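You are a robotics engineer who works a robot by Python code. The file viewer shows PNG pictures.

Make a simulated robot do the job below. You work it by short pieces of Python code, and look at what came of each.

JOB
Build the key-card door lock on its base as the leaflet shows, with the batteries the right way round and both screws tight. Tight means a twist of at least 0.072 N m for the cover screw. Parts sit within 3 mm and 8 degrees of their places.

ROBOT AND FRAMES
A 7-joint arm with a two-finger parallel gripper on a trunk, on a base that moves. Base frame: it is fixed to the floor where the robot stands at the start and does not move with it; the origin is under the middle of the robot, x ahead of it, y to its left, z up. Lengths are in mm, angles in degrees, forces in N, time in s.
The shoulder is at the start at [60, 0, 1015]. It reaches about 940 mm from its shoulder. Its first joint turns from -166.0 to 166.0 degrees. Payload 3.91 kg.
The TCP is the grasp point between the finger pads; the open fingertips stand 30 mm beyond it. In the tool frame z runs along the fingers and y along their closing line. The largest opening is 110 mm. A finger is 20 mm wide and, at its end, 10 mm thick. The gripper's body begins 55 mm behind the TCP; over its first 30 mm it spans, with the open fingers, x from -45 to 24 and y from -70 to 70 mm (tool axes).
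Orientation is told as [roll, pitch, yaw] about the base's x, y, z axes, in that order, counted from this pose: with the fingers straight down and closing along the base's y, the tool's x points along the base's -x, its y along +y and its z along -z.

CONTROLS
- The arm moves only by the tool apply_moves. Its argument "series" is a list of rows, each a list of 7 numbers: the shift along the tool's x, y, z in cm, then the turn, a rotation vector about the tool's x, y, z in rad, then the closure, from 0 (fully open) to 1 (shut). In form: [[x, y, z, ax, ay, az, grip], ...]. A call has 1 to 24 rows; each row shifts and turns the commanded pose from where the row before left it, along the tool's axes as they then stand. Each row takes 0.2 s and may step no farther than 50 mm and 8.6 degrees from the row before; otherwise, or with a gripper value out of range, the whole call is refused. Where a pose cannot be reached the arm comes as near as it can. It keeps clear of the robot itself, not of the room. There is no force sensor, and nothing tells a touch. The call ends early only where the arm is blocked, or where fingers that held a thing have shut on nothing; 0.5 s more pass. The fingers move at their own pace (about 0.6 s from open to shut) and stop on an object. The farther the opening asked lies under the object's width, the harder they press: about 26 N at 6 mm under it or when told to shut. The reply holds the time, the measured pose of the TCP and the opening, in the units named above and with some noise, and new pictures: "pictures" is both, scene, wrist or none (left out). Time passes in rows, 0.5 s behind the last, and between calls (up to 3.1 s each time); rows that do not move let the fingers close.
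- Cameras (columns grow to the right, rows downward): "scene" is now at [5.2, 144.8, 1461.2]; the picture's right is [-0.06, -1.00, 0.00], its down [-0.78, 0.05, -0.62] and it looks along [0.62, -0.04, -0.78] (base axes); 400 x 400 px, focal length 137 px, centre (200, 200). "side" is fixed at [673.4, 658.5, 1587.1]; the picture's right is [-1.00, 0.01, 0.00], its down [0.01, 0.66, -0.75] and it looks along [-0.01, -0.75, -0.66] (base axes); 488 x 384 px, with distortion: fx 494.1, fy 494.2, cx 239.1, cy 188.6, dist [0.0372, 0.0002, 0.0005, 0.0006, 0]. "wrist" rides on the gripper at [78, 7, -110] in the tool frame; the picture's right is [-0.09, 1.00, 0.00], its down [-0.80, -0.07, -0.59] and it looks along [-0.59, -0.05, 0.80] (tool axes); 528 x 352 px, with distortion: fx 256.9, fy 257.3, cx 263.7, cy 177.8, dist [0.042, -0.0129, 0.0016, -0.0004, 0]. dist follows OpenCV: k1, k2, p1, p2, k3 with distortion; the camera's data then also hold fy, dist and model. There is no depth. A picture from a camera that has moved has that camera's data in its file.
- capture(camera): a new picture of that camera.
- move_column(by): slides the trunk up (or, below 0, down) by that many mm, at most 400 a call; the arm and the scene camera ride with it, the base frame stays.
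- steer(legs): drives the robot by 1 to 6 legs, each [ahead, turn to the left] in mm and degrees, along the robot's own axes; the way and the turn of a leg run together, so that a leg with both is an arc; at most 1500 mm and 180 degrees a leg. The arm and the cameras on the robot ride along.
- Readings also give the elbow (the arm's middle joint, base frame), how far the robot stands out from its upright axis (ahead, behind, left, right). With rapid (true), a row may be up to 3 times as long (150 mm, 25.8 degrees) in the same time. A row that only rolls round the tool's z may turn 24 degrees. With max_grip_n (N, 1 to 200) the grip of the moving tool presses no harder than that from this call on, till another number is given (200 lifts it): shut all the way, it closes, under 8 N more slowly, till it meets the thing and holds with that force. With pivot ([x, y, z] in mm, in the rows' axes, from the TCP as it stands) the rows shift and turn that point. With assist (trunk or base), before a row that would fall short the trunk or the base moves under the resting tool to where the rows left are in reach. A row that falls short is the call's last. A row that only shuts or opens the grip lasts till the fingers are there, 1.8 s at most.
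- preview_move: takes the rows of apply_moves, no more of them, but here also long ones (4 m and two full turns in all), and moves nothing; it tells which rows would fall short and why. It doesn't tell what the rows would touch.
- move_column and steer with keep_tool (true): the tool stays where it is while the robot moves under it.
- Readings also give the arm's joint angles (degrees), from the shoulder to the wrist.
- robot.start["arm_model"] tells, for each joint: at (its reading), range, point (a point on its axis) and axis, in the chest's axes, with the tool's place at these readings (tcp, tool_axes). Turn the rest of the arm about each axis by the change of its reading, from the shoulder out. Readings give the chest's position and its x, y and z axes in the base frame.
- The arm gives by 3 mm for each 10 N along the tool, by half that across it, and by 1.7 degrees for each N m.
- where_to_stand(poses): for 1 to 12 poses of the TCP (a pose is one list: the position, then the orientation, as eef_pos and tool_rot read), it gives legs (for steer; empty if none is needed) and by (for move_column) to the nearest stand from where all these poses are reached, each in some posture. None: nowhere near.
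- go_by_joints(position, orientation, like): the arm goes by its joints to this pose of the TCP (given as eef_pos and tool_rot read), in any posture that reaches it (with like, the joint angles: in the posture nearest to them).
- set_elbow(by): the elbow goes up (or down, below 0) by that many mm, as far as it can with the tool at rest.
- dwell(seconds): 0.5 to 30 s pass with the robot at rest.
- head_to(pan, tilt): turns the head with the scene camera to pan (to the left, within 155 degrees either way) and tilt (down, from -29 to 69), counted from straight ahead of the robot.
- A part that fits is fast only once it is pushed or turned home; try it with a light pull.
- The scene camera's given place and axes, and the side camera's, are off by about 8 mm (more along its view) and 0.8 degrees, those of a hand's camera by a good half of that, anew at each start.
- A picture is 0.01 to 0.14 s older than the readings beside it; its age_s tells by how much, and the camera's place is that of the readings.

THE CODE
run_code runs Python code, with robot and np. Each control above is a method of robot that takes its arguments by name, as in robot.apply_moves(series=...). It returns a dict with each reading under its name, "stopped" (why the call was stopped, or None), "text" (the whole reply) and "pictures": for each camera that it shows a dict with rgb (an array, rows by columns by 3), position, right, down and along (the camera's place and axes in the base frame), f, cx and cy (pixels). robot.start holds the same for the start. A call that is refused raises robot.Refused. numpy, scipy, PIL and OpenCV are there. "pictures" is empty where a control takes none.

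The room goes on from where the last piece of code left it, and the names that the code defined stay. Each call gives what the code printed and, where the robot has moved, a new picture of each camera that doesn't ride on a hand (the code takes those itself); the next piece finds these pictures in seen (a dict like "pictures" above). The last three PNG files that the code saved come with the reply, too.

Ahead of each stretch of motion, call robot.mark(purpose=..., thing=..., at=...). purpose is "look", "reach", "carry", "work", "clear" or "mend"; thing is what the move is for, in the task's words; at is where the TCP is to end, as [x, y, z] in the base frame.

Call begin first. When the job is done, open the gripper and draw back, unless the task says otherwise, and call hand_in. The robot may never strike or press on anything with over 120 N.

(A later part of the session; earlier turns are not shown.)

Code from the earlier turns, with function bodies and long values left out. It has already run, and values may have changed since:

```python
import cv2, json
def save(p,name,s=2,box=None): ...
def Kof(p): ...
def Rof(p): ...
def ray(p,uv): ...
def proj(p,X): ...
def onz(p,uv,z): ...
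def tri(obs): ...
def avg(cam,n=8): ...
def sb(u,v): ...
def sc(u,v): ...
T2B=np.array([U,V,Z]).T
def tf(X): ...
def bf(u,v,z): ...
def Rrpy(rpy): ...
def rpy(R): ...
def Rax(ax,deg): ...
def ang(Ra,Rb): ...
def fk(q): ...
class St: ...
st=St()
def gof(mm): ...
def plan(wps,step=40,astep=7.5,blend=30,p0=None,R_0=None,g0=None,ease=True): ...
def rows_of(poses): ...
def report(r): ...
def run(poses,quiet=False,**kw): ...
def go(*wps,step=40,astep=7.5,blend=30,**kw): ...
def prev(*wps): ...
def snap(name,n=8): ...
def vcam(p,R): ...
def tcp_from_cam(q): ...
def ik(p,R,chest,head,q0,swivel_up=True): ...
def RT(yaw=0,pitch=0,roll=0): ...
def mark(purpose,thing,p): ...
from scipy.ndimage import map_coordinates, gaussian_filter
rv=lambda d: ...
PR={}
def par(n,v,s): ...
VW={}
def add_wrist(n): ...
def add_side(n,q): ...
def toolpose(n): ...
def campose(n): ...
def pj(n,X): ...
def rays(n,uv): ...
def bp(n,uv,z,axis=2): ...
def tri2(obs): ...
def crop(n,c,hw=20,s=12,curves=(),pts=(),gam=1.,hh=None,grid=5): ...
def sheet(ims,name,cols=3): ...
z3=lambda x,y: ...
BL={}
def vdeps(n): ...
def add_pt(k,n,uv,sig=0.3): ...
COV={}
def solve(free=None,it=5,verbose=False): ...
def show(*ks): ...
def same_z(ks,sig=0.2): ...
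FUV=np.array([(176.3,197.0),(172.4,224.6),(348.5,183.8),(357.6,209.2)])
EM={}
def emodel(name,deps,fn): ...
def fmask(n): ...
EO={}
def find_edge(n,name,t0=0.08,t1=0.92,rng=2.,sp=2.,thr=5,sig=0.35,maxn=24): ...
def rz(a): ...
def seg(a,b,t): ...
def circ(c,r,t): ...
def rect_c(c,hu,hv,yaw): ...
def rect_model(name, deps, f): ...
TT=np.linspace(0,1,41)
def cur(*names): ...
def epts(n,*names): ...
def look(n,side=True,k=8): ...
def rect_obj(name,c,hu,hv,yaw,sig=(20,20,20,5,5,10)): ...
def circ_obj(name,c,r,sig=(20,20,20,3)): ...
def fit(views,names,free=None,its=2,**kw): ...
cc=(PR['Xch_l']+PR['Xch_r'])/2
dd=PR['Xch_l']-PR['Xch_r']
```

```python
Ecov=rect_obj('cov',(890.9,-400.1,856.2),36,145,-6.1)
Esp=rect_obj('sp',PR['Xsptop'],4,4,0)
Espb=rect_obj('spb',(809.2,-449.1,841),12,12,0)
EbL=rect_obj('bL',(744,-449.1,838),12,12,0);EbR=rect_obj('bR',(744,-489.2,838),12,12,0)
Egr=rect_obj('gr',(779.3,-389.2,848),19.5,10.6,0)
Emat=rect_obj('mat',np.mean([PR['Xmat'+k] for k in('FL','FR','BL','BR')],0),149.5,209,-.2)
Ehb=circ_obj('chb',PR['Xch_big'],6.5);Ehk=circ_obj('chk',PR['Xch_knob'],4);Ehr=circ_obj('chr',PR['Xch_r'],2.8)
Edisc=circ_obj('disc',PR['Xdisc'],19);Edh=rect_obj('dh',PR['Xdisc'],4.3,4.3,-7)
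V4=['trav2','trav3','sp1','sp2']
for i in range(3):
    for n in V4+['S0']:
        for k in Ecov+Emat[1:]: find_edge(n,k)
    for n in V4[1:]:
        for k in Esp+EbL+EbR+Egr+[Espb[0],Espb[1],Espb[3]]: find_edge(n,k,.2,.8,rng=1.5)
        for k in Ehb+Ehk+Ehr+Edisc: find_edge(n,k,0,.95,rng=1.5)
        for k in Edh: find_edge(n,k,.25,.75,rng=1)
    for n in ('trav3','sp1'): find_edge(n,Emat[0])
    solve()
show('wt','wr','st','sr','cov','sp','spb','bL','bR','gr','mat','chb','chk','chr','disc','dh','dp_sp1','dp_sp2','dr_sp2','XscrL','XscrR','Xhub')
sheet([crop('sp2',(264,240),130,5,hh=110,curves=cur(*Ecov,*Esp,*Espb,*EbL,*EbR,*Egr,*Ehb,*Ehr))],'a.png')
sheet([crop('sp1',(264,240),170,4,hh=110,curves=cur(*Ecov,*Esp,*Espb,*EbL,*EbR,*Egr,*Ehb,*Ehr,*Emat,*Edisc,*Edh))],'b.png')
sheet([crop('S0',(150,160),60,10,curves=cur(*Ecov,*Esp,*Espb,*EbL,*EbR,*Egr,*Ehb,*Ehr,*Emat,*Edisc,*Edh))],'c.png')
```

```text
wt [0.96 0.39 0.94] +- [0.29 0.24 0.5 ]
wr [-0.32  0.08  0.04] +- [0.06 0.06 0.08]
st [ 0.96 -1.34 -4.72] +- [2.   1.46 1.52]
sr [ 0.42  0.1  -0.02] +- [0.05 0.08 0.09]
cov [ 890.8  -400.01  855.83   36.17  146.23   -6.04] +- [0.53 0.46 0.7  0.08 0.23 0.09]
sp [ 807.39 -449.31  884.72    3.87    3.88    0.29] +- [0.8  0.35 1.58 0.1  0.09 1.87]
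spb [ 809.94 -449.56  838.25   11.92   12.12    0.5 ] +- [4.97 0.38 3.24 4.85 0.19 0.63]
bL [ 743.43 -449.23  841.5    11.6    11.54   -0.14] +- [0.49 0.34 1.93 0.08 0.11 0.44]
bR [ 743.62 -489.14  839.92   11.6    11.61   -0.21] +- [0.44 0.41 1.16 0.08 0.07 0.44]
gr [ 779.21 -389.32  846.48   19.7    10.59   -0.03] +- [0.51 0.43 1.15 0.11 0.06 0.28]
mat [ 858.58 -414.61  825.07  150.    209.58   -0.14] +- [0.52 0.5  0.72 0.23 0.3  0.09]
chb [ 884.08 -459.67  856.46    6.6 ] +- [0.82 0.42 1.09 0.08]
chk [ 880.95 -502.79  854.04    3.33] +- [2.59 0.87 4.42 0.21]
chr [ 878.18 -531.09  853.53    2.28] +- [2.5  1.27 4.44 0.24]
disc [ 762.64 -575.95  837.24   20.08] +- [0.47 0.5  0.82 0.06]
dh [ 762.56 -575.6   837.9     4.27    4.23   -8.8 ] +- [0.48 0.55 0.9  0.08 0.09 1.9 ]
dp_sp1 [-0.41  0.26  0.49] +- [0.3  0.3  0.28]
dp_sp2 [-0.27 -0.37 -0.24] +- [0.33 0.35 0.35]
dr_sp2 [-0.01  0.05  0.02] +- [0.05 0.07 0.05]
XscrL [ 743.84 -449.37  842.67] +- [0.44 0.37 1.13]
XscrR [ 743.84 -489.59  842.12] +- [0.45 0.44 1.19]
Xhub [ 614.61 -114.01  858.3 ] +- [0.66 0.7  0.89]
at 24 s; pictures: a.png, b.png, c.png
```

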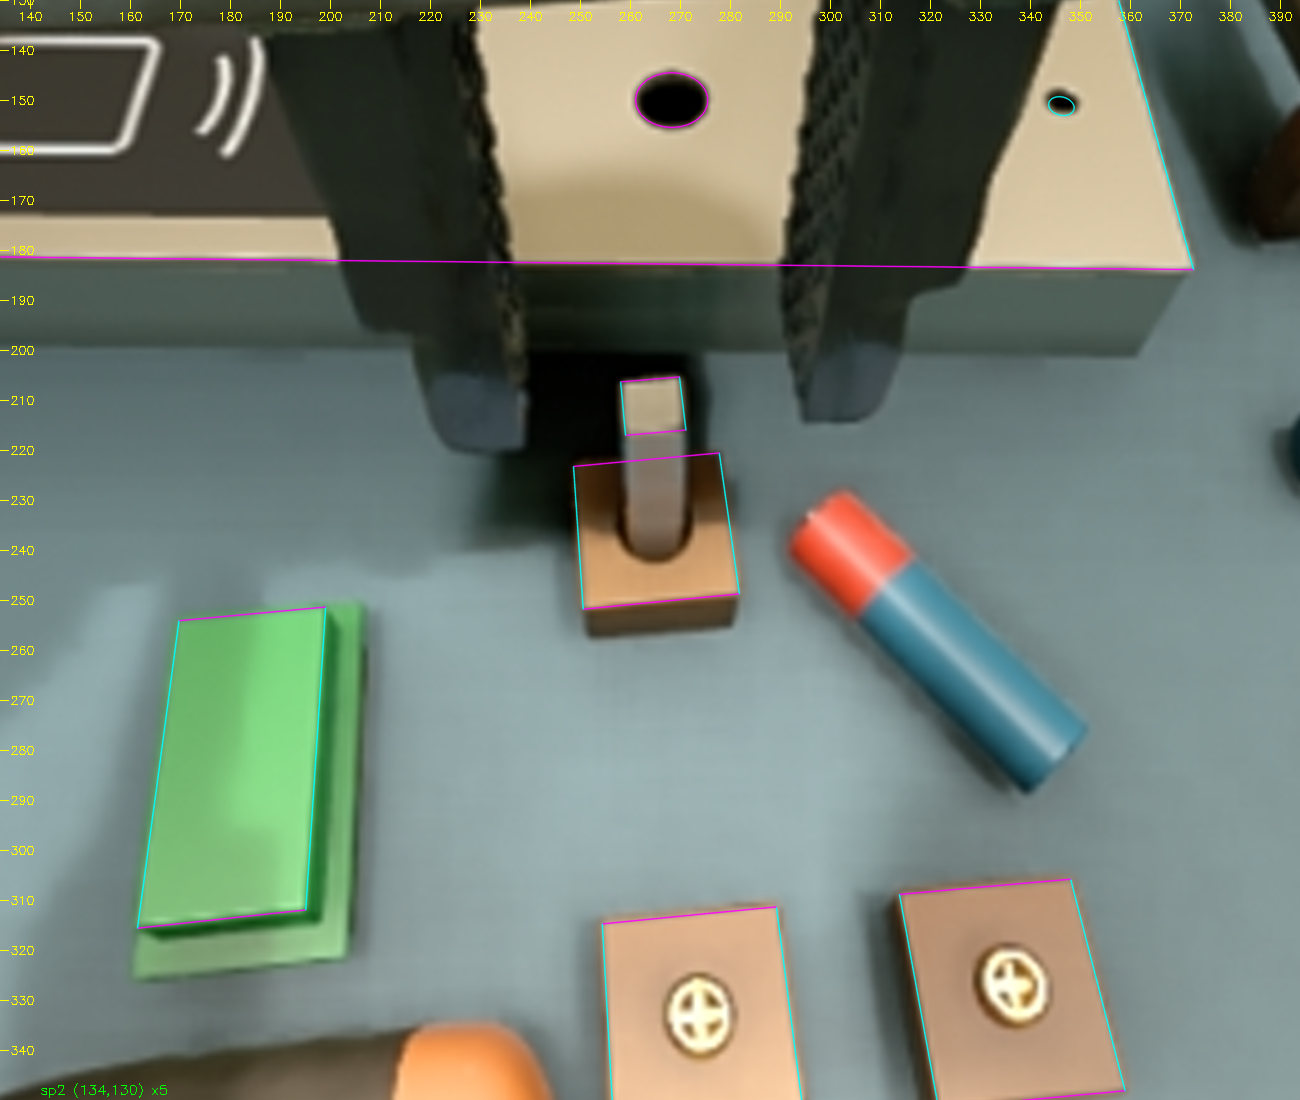

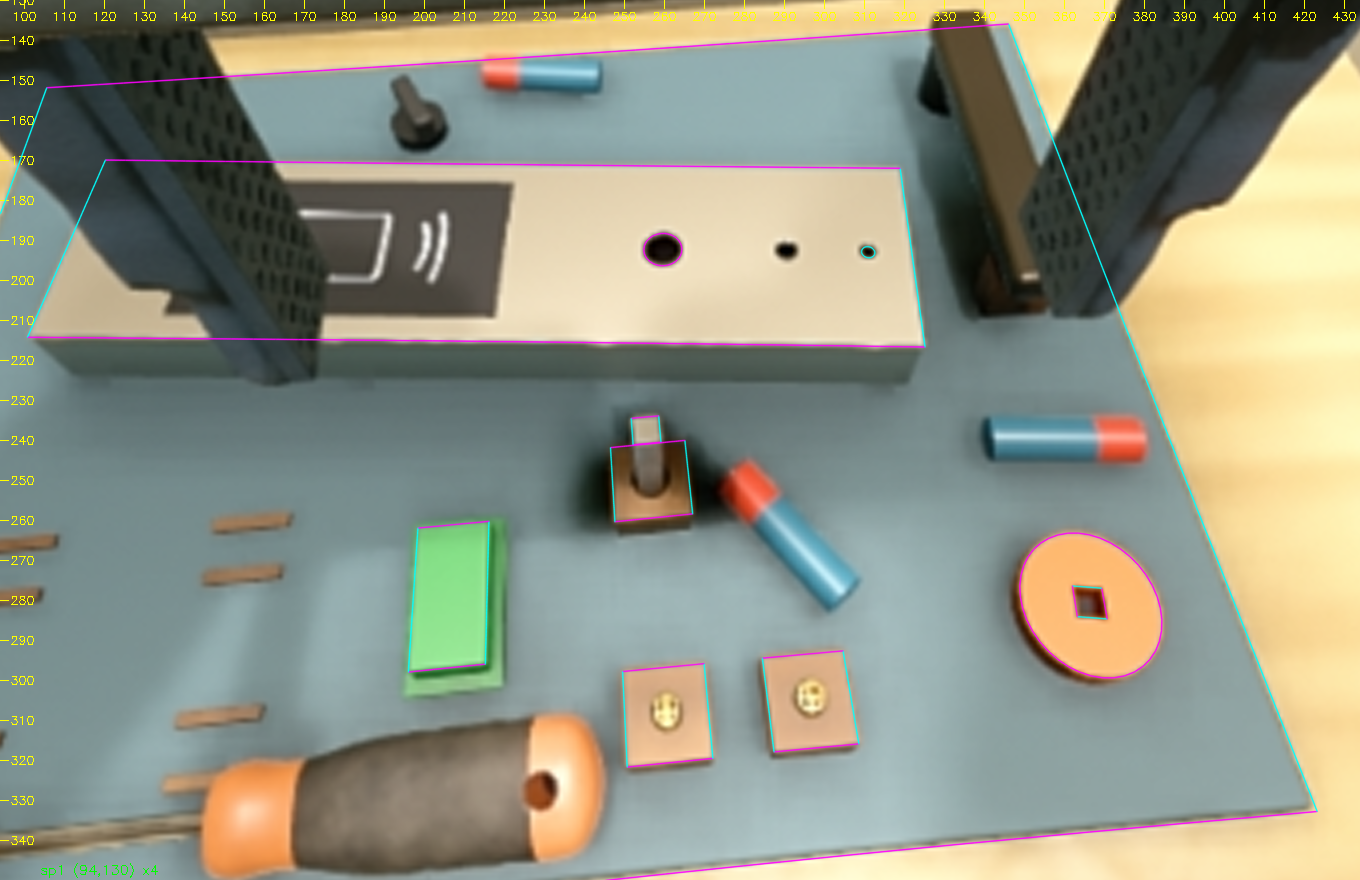

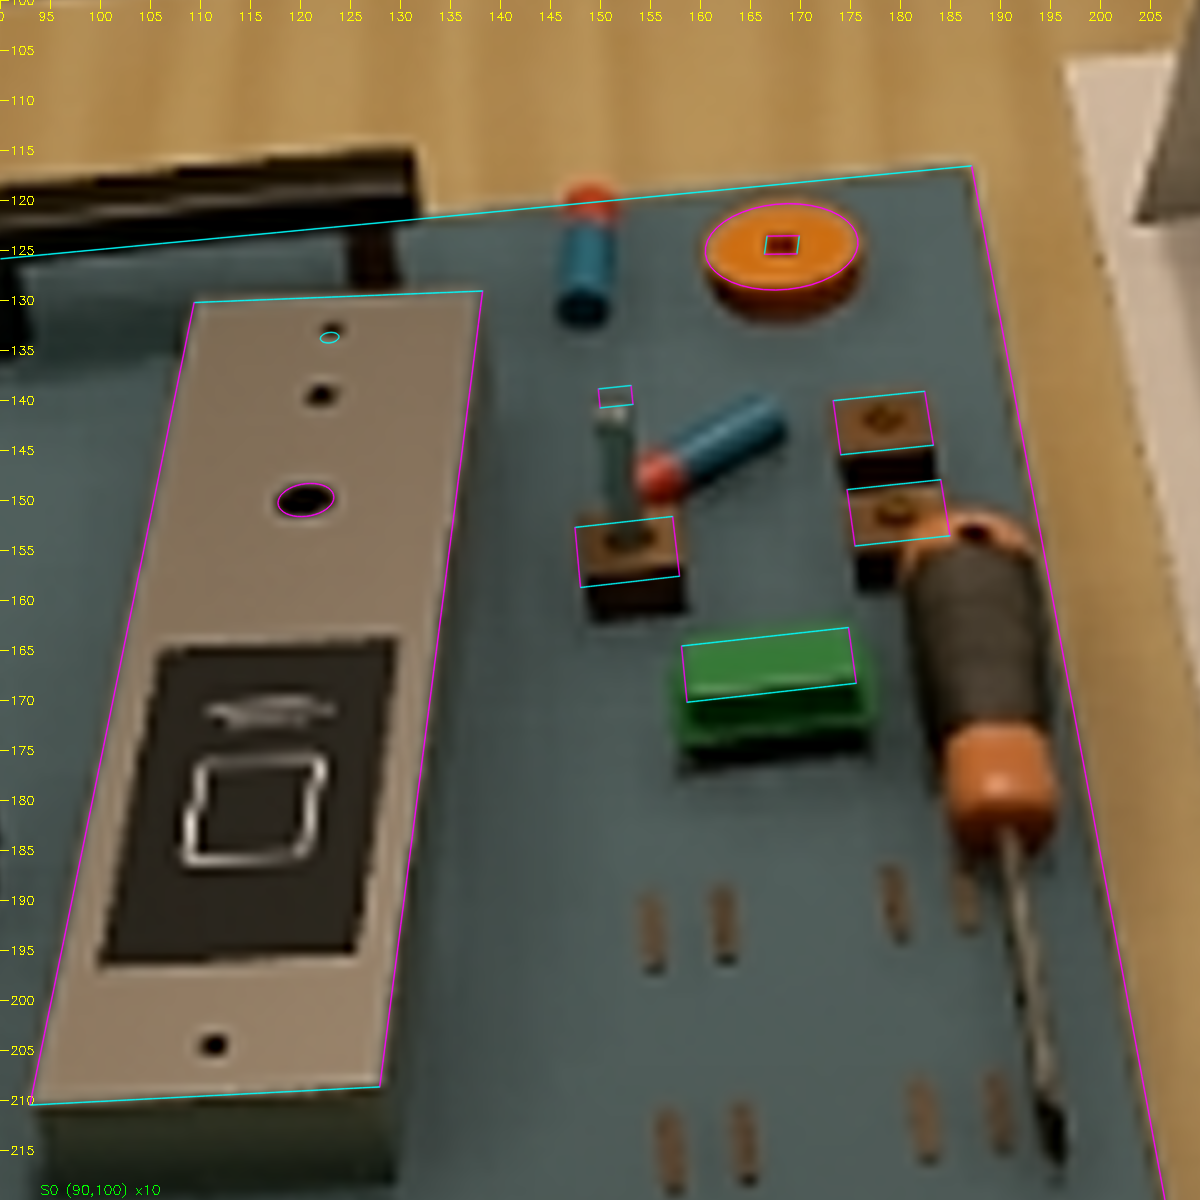

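```python
show('Xsptop')
st.p=st.p+bf(-1.1,0,-0.2)
def grip(mm,**kw): return run([(st.p,st.R,gof(mm))],**kw)
pg=bf(808.8,-449.3,891)
mark('reach','spindle',pg)
run(plan([(pg,RT(),22)],step=15)+[(pg,RT(),1.)])
look('sp3')
sheet([crop('sp3',(264,210),50,8),crop('Ssp3',(150,140),25,16,gam=.6)],'a.png')
```

```text
Xsptop [ 809.44 -449.5   880.8 ] +- [0.59 0.38 1.01]
t 25.9 uvz [ 811.63 -449.77  891.7 ] err [ 2.83 -0.47  0.7 ] rot [0.1, 0.1, 10.0] aerr 0.14 open 6.8 q [10.4, 52.6, -0.4, 93.3, 0.8, 34.0, -11.0] elb [ 589. -407. 1366.] chest [ 206.4  -349.75 1165.4 ]  
sp3 pose [ 811.91 -449.59  890.84] cmd [ 808.8 -449.3  891. ] diff [ 3.11 -0.29 -0.16] rpy [ 0.1  -0.02 -0.05] op 6.8
at 26 s; pictures: scene, side, a.png
```

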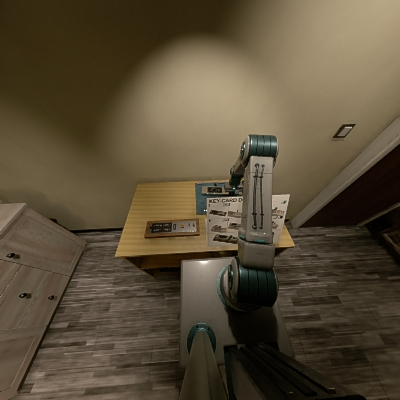

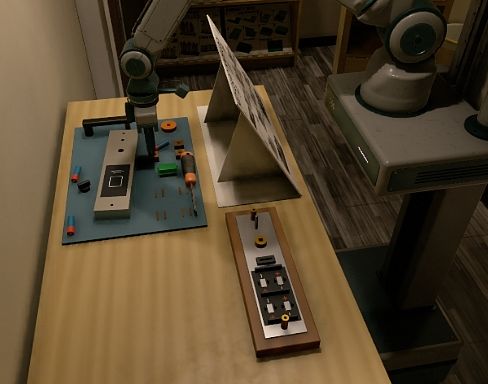

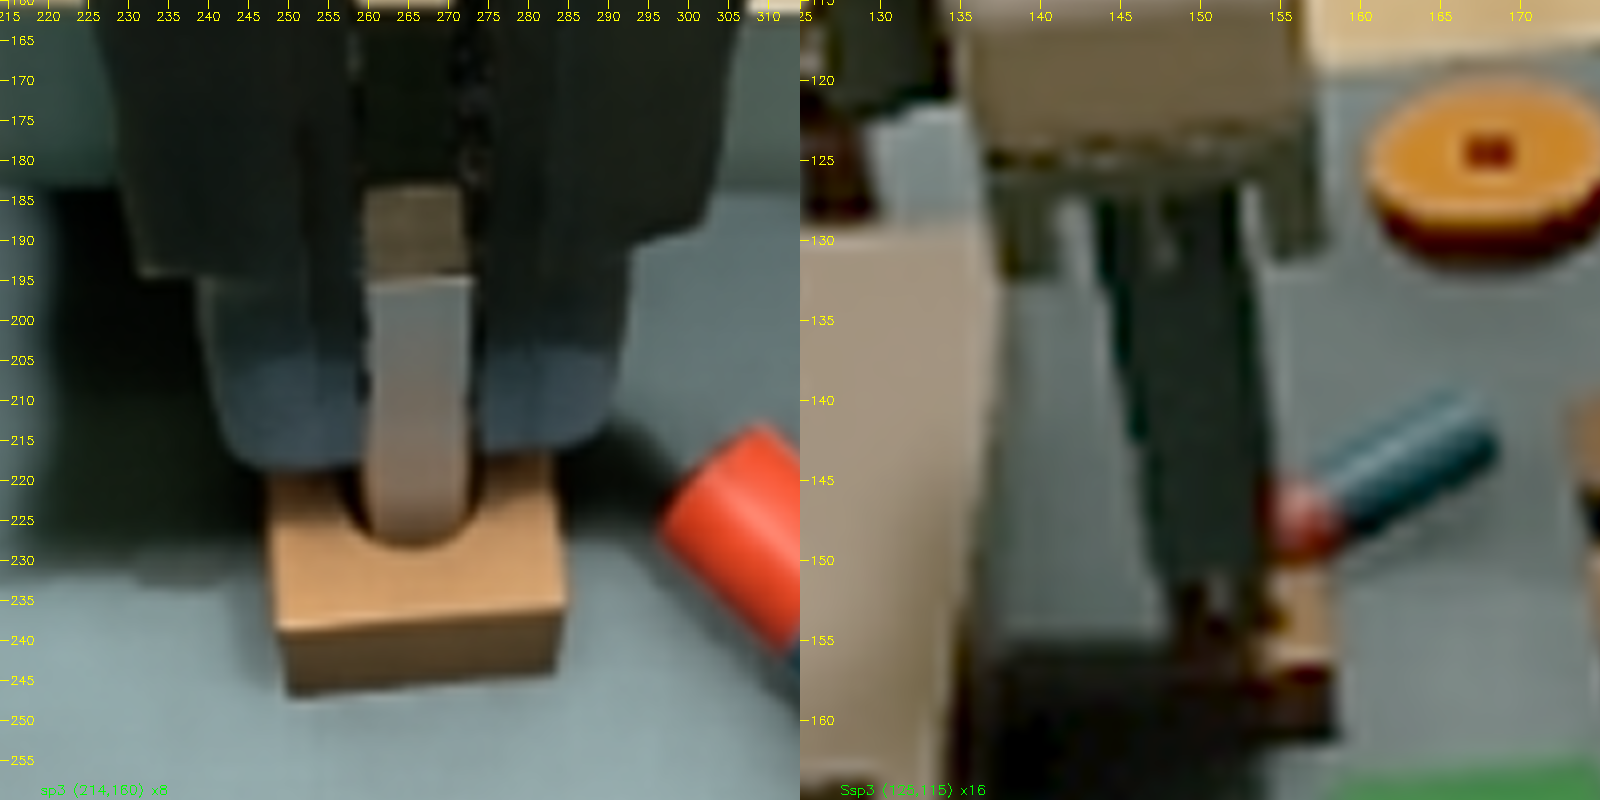

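```python
fit(['sp3'],Ecov[:2]+Egr+EbL[1:]+EbR[1:]+[Espb[0],Espb[1],Espb[3]],free=['dp_sp3','dr_sp3']);show('dp_sp3','dr_sp3');print(toolpose('sp3')[0])
st.p=st.p+bf(2.5,-.2,0)
mark('carry','spindle',bf(617,-114,912))
go((bf(811.3,-449.5,930),RT(),0,20),(bf(805,-420,975),None,0),(bf(775,-190,990),None,0),(bf(635,-115,985),None,0),blend=60)
look('sp4')
sheet([crop('sp4',(264,236),264,3,hh=116)],'a.png')
```

```text
dp_sp3 [-1.25 -0.14  0.96] +- [0.05 0.05 0.06]
dr_sp3 [-0.06 -0.02  0.08] +- [0.04 0.05 0.02]
[ 810.66 -449.72  891.81]
t 29.5 uvz [ 634.23 -118.64  983.1 ] err [-0.77 -3.64 -1.9 ] rot [0.1, 0.2, 10.0] aerr 0.22 open 6.8 q [-33.0, 30.5, -1.3, 119.6, 1.4, 29.9, 30.9] elb [ 458. -227. 1473.] chest [ 206.42 -349.66 1165.4 ]  
sp4 pose [ 633.89 -119.02  983.19] cmd [ 635. -115.  985.] diff [-1.11 -4.02 -1.81] rpy [ 0.1   0.03 -0.02] op 6.8
at 29 s; pictures: scene, side, a.png
```

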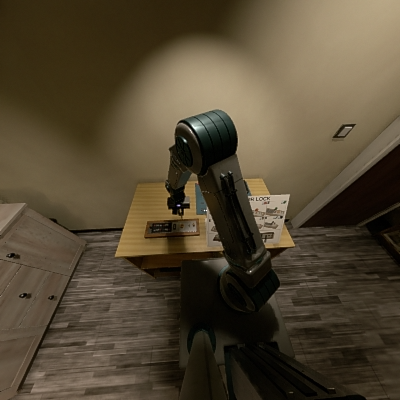

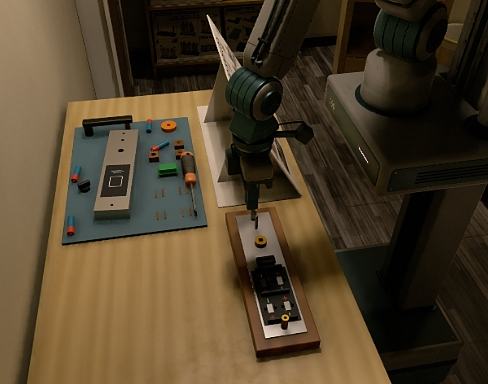

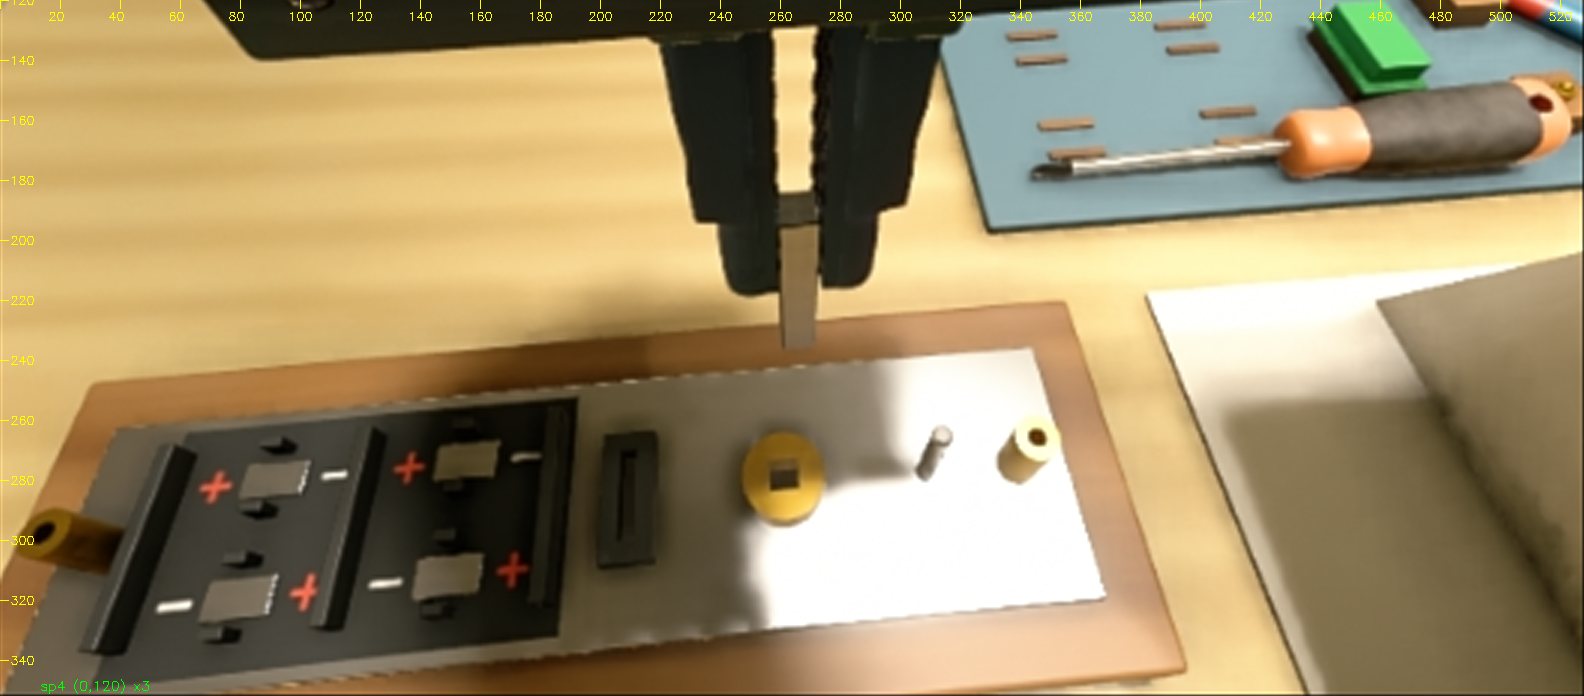

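```python
add_pt('hub','sp4',(261.3,278));add_pt('postR','sp4',(346,265.6));add_pt('postL','sp4',(14.7,297));add_pt('bladetop','sp4',(313.6,264.8));add_pt('matFL','sp4',(329.3,195.8))
add_pt('baseBR','sp4',(355,220.2));add_pt('baseFR','sp4',(395.6,343));add_pt('baseBL','sp4',(30.5,247.5))
solve()
show('Xhub','XpostR','XpostL','Xbladetop','dp_sp4')
print(bp('sp4',[(39,262.5),(344,236),(368.5,319)],843))
Ebase=rect_obj('base',np.mean([PR['Xbase'+k] for k in('FL','FR','BL','BR')],0),55,165,0)
Epl=rect_obj('plate',(614.6,-53.5,843),35,145,0)
Ehub=circ_obj('hubc',PR['Xhub'],11);Ehh=rect_obj('hh',PR['Xhub'],4.2,4.2,0)
EpR=circ_obj('pR',PR['XpostR'],5.5);EpL=circ_obj('pL',PR['XpostL'],5.5)
sheet([crop('sp4',(280,280),100,7,hh=60,curves=cur(*Ebase,*Epl,*Ehub,*Ehh,*EpR))],'a.png')
sheet([crop('S0',(270,280),50,7,hh=85,curves=cur(*Ebase,*Epl,*Ehub,*Ehh,*EpR,*EpL))],'b.png')
```

```text
Xhub [ 614.54 -113.76  857.6 ] +- [0.5  0.45 0.84]
XpostR [ 614.55 -185.17  871.57] +- [0.48 0.45 0.73]
XpostL [615.58  77.9  871.56] +- [0.65 0.67 0.73]
Xbladetop [ 615.   -157.85  879.39] +- [0.48 0.48 0.84]
dp_sp4 [-0.14 -0.09  0.17] +- [0.37 0.37 0.37]
[[ 652.65   94.17  843.  ]
 [ 650.98 -201.04  843.  ]
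 [ 577.86 -200.91  843.  ]]
at 29 s; pictures: a.png, b.png
```

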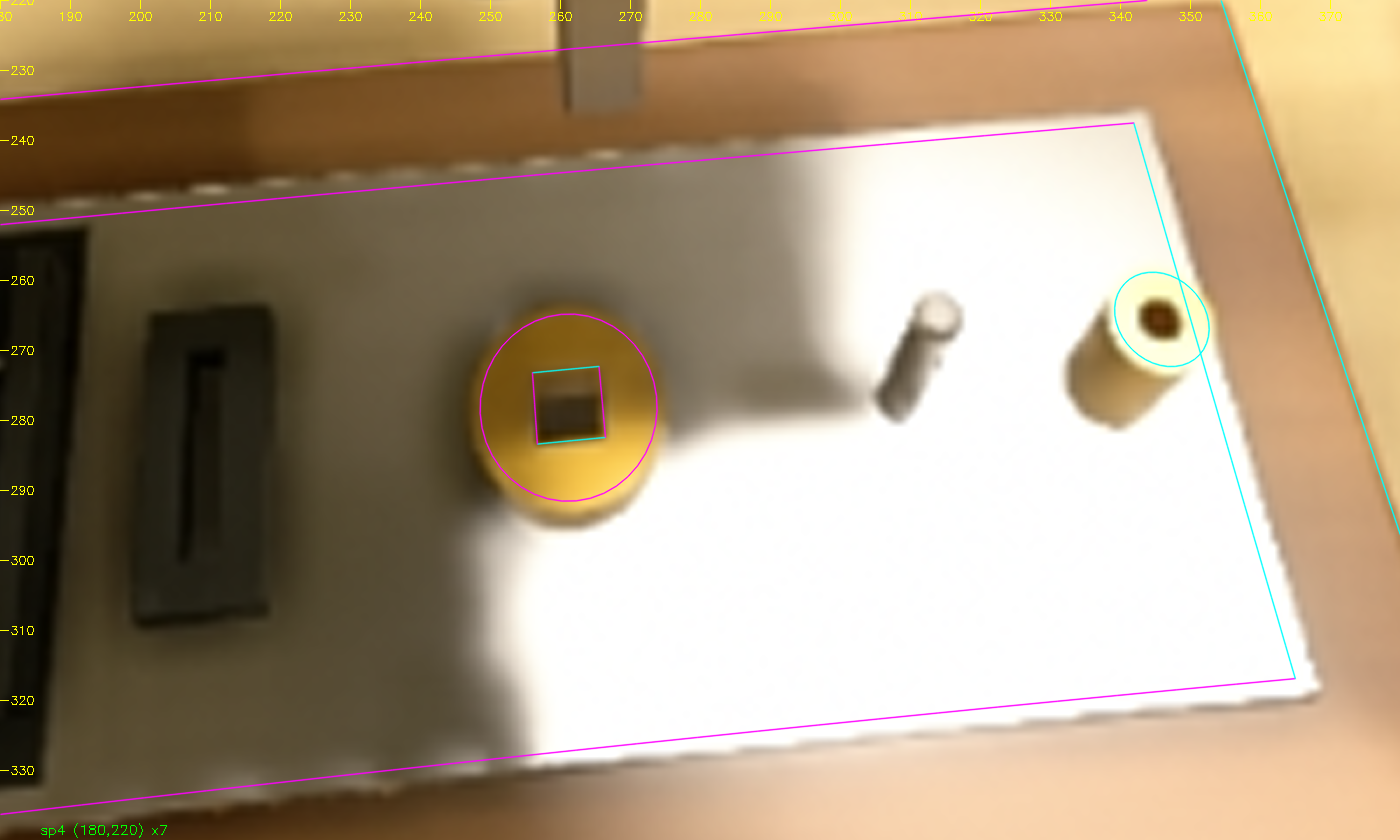

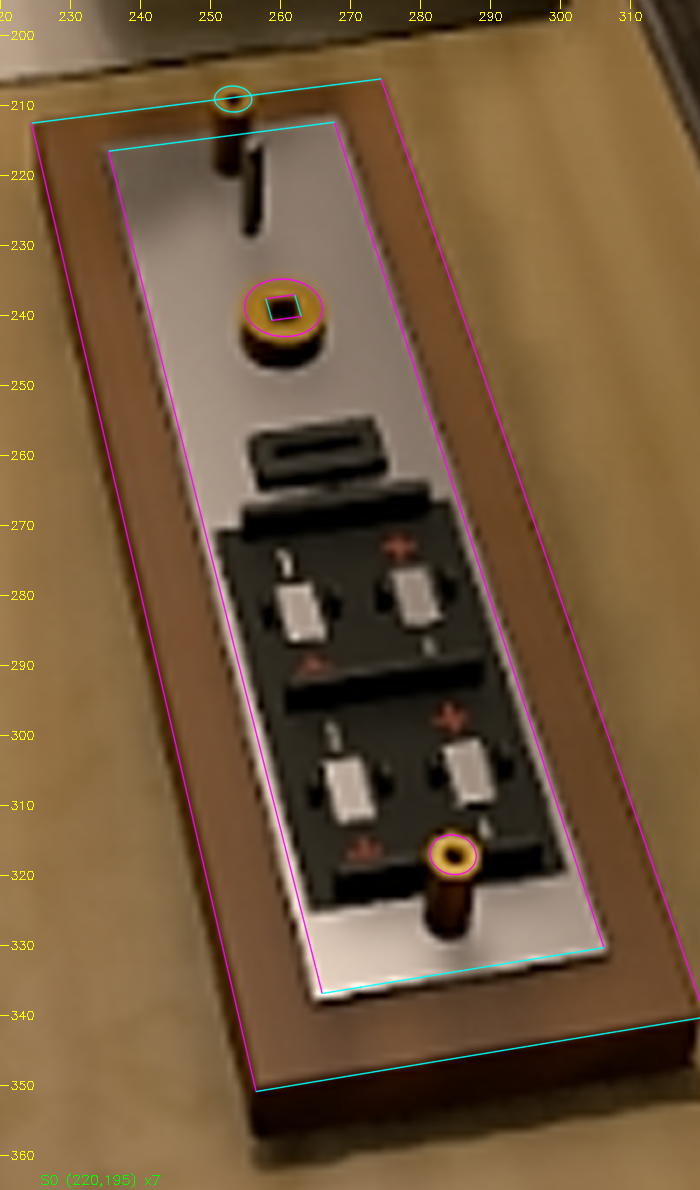

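```python
PR['plate'][3:5]=[36.5,147];PR['hubc'][3]=12
Eslot=rect_obj('slot',(614.7,-64,851),19,8,0)
print(tri2({'sp4':(201,264.5),'S0':(256.7,260.7)}),tri2({'sp4':(218,306.5),'S0':(273.6,254.8)}))
for i in range(3):
    for n in ['trav','sp4','S0']:
        for k in Ebase+Epl: find_edge(n,k)
    for k in Ehh: find_edge('sp4',k,.25,.75,rng=1)
    for n in ['trav','sp4']: find_edge(n,'hubc',-.3,.3,rng=1.5)
    find_edge('S0','hubc',0,.95,rng=1);find_edge('S0','pL',0,.95,rng=1);find_edge('sp4',Emat[3]);
    for k in Egr: find_edge('sp4',k,.2,.8,rng=1.5)
    solve()
show('wt','wr','base','plate','hubc','hh','pL','Xhub','XpostR','XpostL','Xbladetop','dp_sp4','dr_sp4','Xsptop','mat')
p,R=toolpose('sp3');print('top in tool',(PR['Xsptop']-p)@R,'mat',p[2]-PR['mat'][2])
print(bp('T',[(266,194.8),(265.3,183.3)],11),bp('T',[(261.3,236.3),(271.8,235.6)],66.5))
print(toolpose('sp4')[0])
def hold(k): return [(st.p,st.R,st.g)]*k
def gos(*wps,settle=2,step=40,astep=7.5,blend=30,**kw):
    ps=plan(wps,step,astep,blend); return run(ps+[ps[-1]]*settle,**kw)
gos((bf(616,-113.8,930),RT(),0),step=25)
look('sp5')
fit(['sp5'],Ebase+Epl,free=['dp_sp5','dr_sp5'],rng=3);print(toolpose('sp5')[0])
sheet([crop('sp5',(264,235),40,10,curves=cur(*Ehh)),crop('Ssp5',(260,230),25,16,gam=.6)],'a.png')
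```

```text
(array([631.63, -60.78, 856.04]), array([ 0.16, -0.37,  0.88,  0.31])) (array([596.98, -75.61, 849.9 ]), array([-0.03,  0.08, -0.22, -0.05]))
wt [1.04 0.34 0.78] +- [0.28 0.2  0.49]
wr [-0.3   0.07 -0.01] +- [0.05 0.05 0.06]
base [614.54 -53.56 840.8   54.47 164.78  -0.08] +- [0.49 0.46 0.66 0.09 0.21 0.07]
plate [614.69 -53.24 845.02  36.43 146.85  -0.18] +- [0.49 0.45 0.66 0.07 0.19 0.07]
hubc [ 614.53 -113.57  856.58   11.99] +- [0.47 0.39 0.72 0.09]
hh [ 614.47 -113.76  857.59    4.22    4.2    -1.22] +- [ 4.91  0.43 19.29  0.37  0.37  2.92]
pL [614.97  78.03 871.82   6.05] +- [ 3.88 10.57 16.53  0.24]
Xhub [ 614.44 -113.69  857.77] +- [0.49 0.43 0.81]
XpostR [ 614.51 -184.94  872.01] +- [0.46 0.42 0.71]
XpostL [615.06  77.85 872.01] +- [0.62 0.63 0.7 ]
Xbladetop [ 615.39 -157.21  878.26] +- [0.47 0.41 0.86]
dp_sp4 [-0.13 -0.03  0.24] +- [0.35 0.36 0.31]
dr_sp4 [ 0.01 -0.    0.05] +- [0.06 0.07 0.05]
Xsptop [ 809.92 -449.54  880.28] +- [0.55 0.31 0.96]
mat [ 859.04 -414.6   824.57  150.25  209.89   -0.09] +- [0.43 0.37 0.62 0.18 0.22 0.07]
top in tool [ 1.13  0.21 11.14] mat 66.8486835035402
[[ 5.72  0.03 11.  ]
 [-1.86 -0.28 11.  ]] [[ 6.17  3.29 66.5 ]
 [ 6.32 -4.28 66.5 ]]
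[ 633.77 -119.05  983.43]
t 30.7 uvz [ 612.47 -113.07  930.6 ] err [-3.53  0.73  0.6 ] rot [0.1, 0.1, 10.0] aerr 0.14 open 6.8 q [-34.9, 36.3, -1.0, 122.2, 1.8, 21.3, 32.6] elb [ 478. -204. 1451.] chest [ 206.22 -349.62 1165.4 ]  
sp5 pose [ 613.15 -113.67  931.23] cmd [ 616.  -113.8  930. ] diff [-2.85  0.13  1.23] rpy [ 0.08 -0.01 -0.02] op 6.8
[ 613.18 -113.7   931.62]
at 31 s; pictures: scene, side, a.png
```

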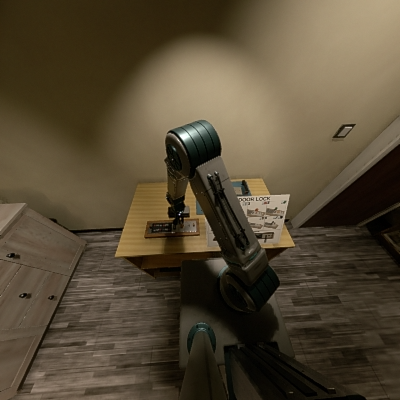

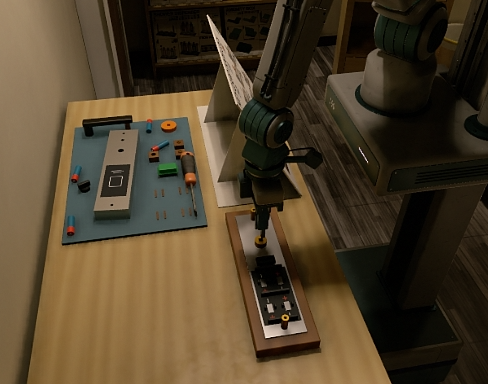

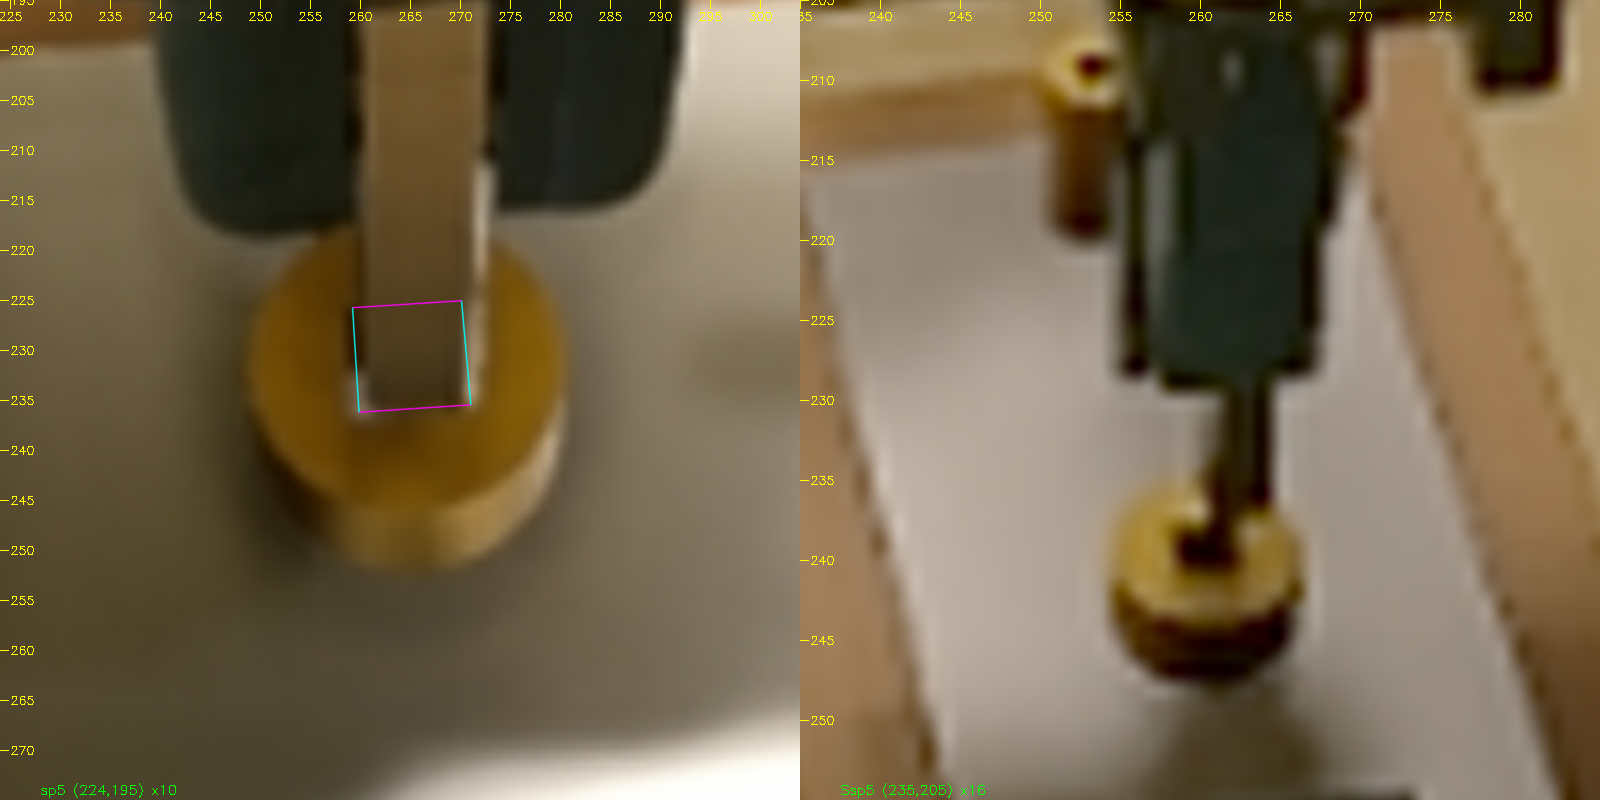

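```python
def sync(n):
    p,R=toolpose(n); print('sync',p-tf(st.p)); st.p=T2B@p
sync('sp5')
gos((bf(616.6,-113.1,926),RT(),0),settle=1)
look('sp6')
fit(['sp6'],Ebase+Epl,free=['dp_sp6','dr_sp6'],rng=3);print(toolpose('sp6')[0])
sheet([crop('sp6',(264,235),30,14,gam=.7),crop('Ssp6',(260,235),14,30,gam=.6)],'a.png')
```

```text
sync [-2.82  0.1   1.62]
t 31.4 uvz [ 617.86 -113.01  924.5 ] err [ 1.26  0.09 -1.5 ] rot [0.1, 0.2, 10.0] aerr 0.22 open 6.8 q [-34.7, 37.6, -1.0, 121.3, 1.8, 21.0, 32.4] elb [ 484. -203. 1446.] chest [ 206.71 -349.71 1165.1 ]  
sp6 pose [ 618.08 -112.92  924.54] cmd [ 616.6 -113.1  926. ] diff [ 1.48  0.18 -1.46] rpy [0.12 0.07 0.03] op 6.8
[ 617.45 -112.66  924.6 ]
at 31 s; pictures: scene, side, a.png
```

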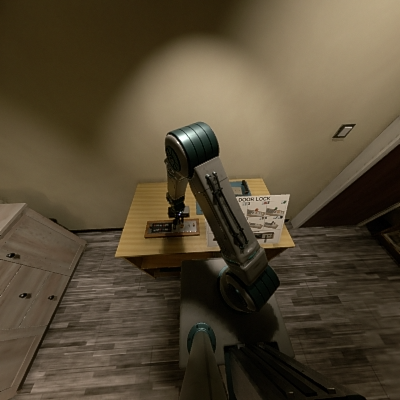

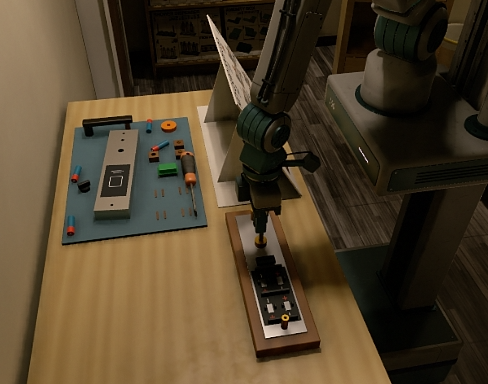

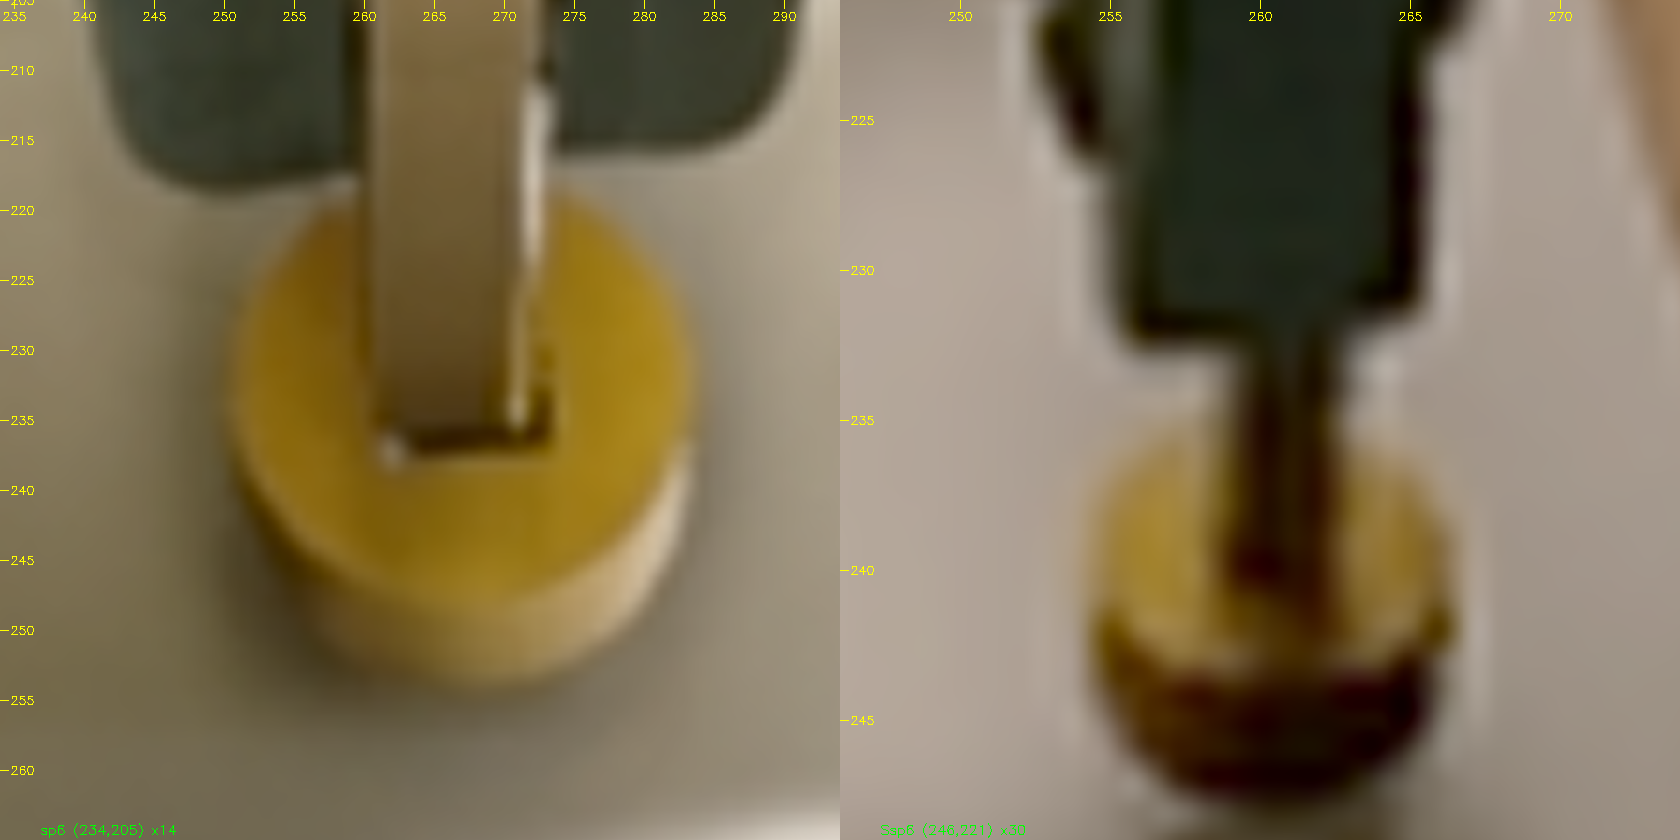

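```python
sync('sp6')
mark('work','spindle',bf(616.6,-113.2,911.5))
run([(bf(616.65,-113.2,924.3),RT(),1.),(bf(616.65,-113.2,922),RT(),1.),(bf(616.65,-113.2,918),RT(),1.)])
def loc(n,E,**kw):
    look(n,**kw);fit([n],E,free=['dp_'+n,'dr_'+n],rng=3,its=1);fit([n],E,free=['dp_'+n,'dr_'+n],rng=1.5,its=1);p,R=toolpose(n);print('  vis',p,'vs cmd',p-tf(st.p),'rpy',rpy(R),'+-',COV['dp_'+n]);return p
loc('sp7',Ebase+Epl)
sheet([crop('sp7',(264,225),50,8,gam=.7),crop('Ssp7',(260,235),14,28,gam=.6)],'a.png')
```

```text
sync [ 0.85  0.44 -1.4 ]
t 32.4 uvz [ 616.18 -113.93  918.5 ] err [-0.47 -0.73  0.5 ] rot [0.1, 0.2, 10.0] aerr 0.22 open 6.8 q [-34.6, 38.4, -0.9, 121.4, 1.9, 20.0, 32.3] elb [ 486. -201. 1438.] chest [ 206.93 -349.64 1165.1 ]  
sp7 pose [ 616.79 -113.36  918.13] cmd [ 616.65 -113.2   918.  ] diff [ 0.14 -0.16  0.13] rpy [0.06 0.04 0.07] op 6.8
  vis [ 616.65 -113.3   918.31] vs cmd [ 0.   -0.1   0.31] rpy [0.05 0.09 0.01] +- [0.1  0.19 0.18]
at 32 s; pictures: scene, side, a.png
```

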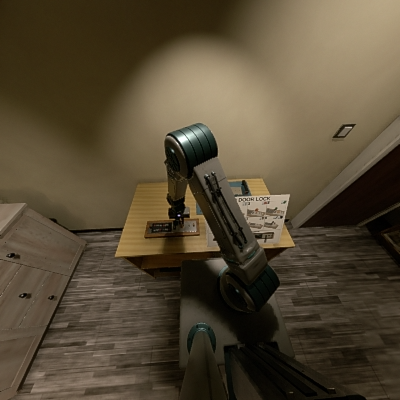

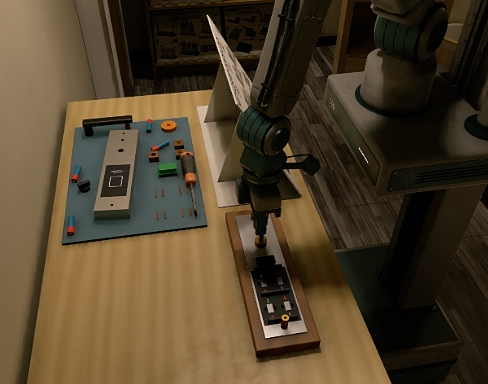

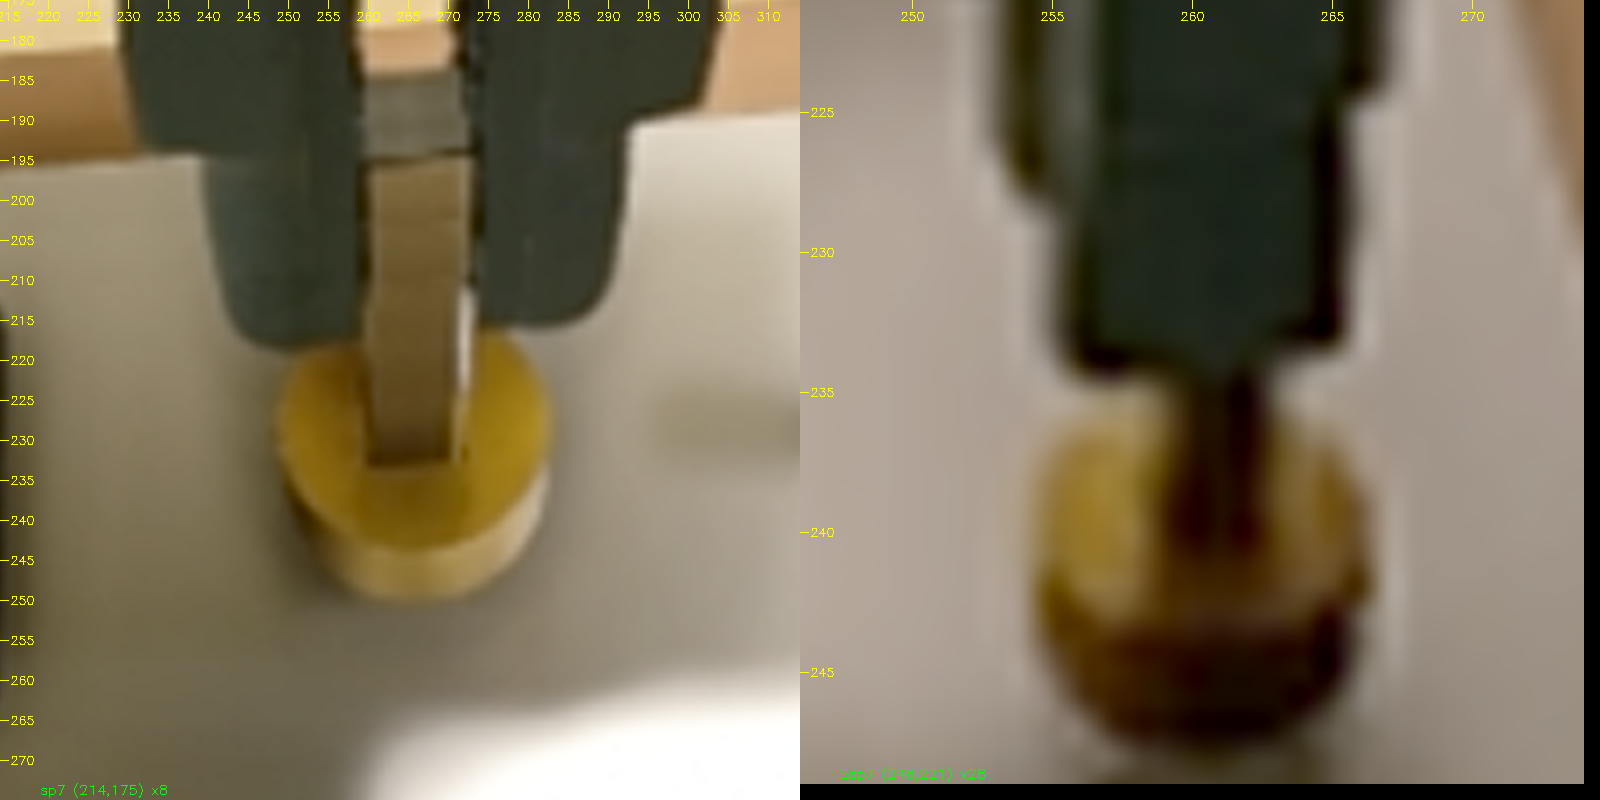

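```python
def dz(*zs,g=None,**kw):
    return run([(np.array([st.p[0],st.p[1],z]),st.R,st.g if g is None else gof(g)) for z in zs],**kw)
dz(914,910,906,906)
loc('sp8',Ebase+Epl)
sheet([crop('sp8',(264,225),50,8,gam=.7),crop('Ssp8',(260,235),14,28,gam=.6)],'a.png')
```

```text
t 33.3 uvz [ 617.47 -112.94  911.8 ] err [0.82 0.26 5.8 ] rot [0.3, -0.1, 10.1] aerr 0.33 open 6.8 q [-34.2, 39.6, -0.6, 121.1, 2.0, 19.2, 32.0] elb [ 490. -199. 1432.] chest [ 206.13 -350.11 1165.5 ]  
sp8 pose [ 617.87 -113.03  911.17] cmd [ 616.65 -113.2   906.  ] diff [1.22 0.17 5.17] rpy [ 0.32 -0.08  0.06] op 6.8
  vis [ 617.4  -113.6   911.25] vs cmd [ 0.75 -0.4   5.25] rpy [ 0.25 -0.02  0.02] +- [0.09 0.18 0.17]
at 33 s; pictures: scene, side, a.png
```

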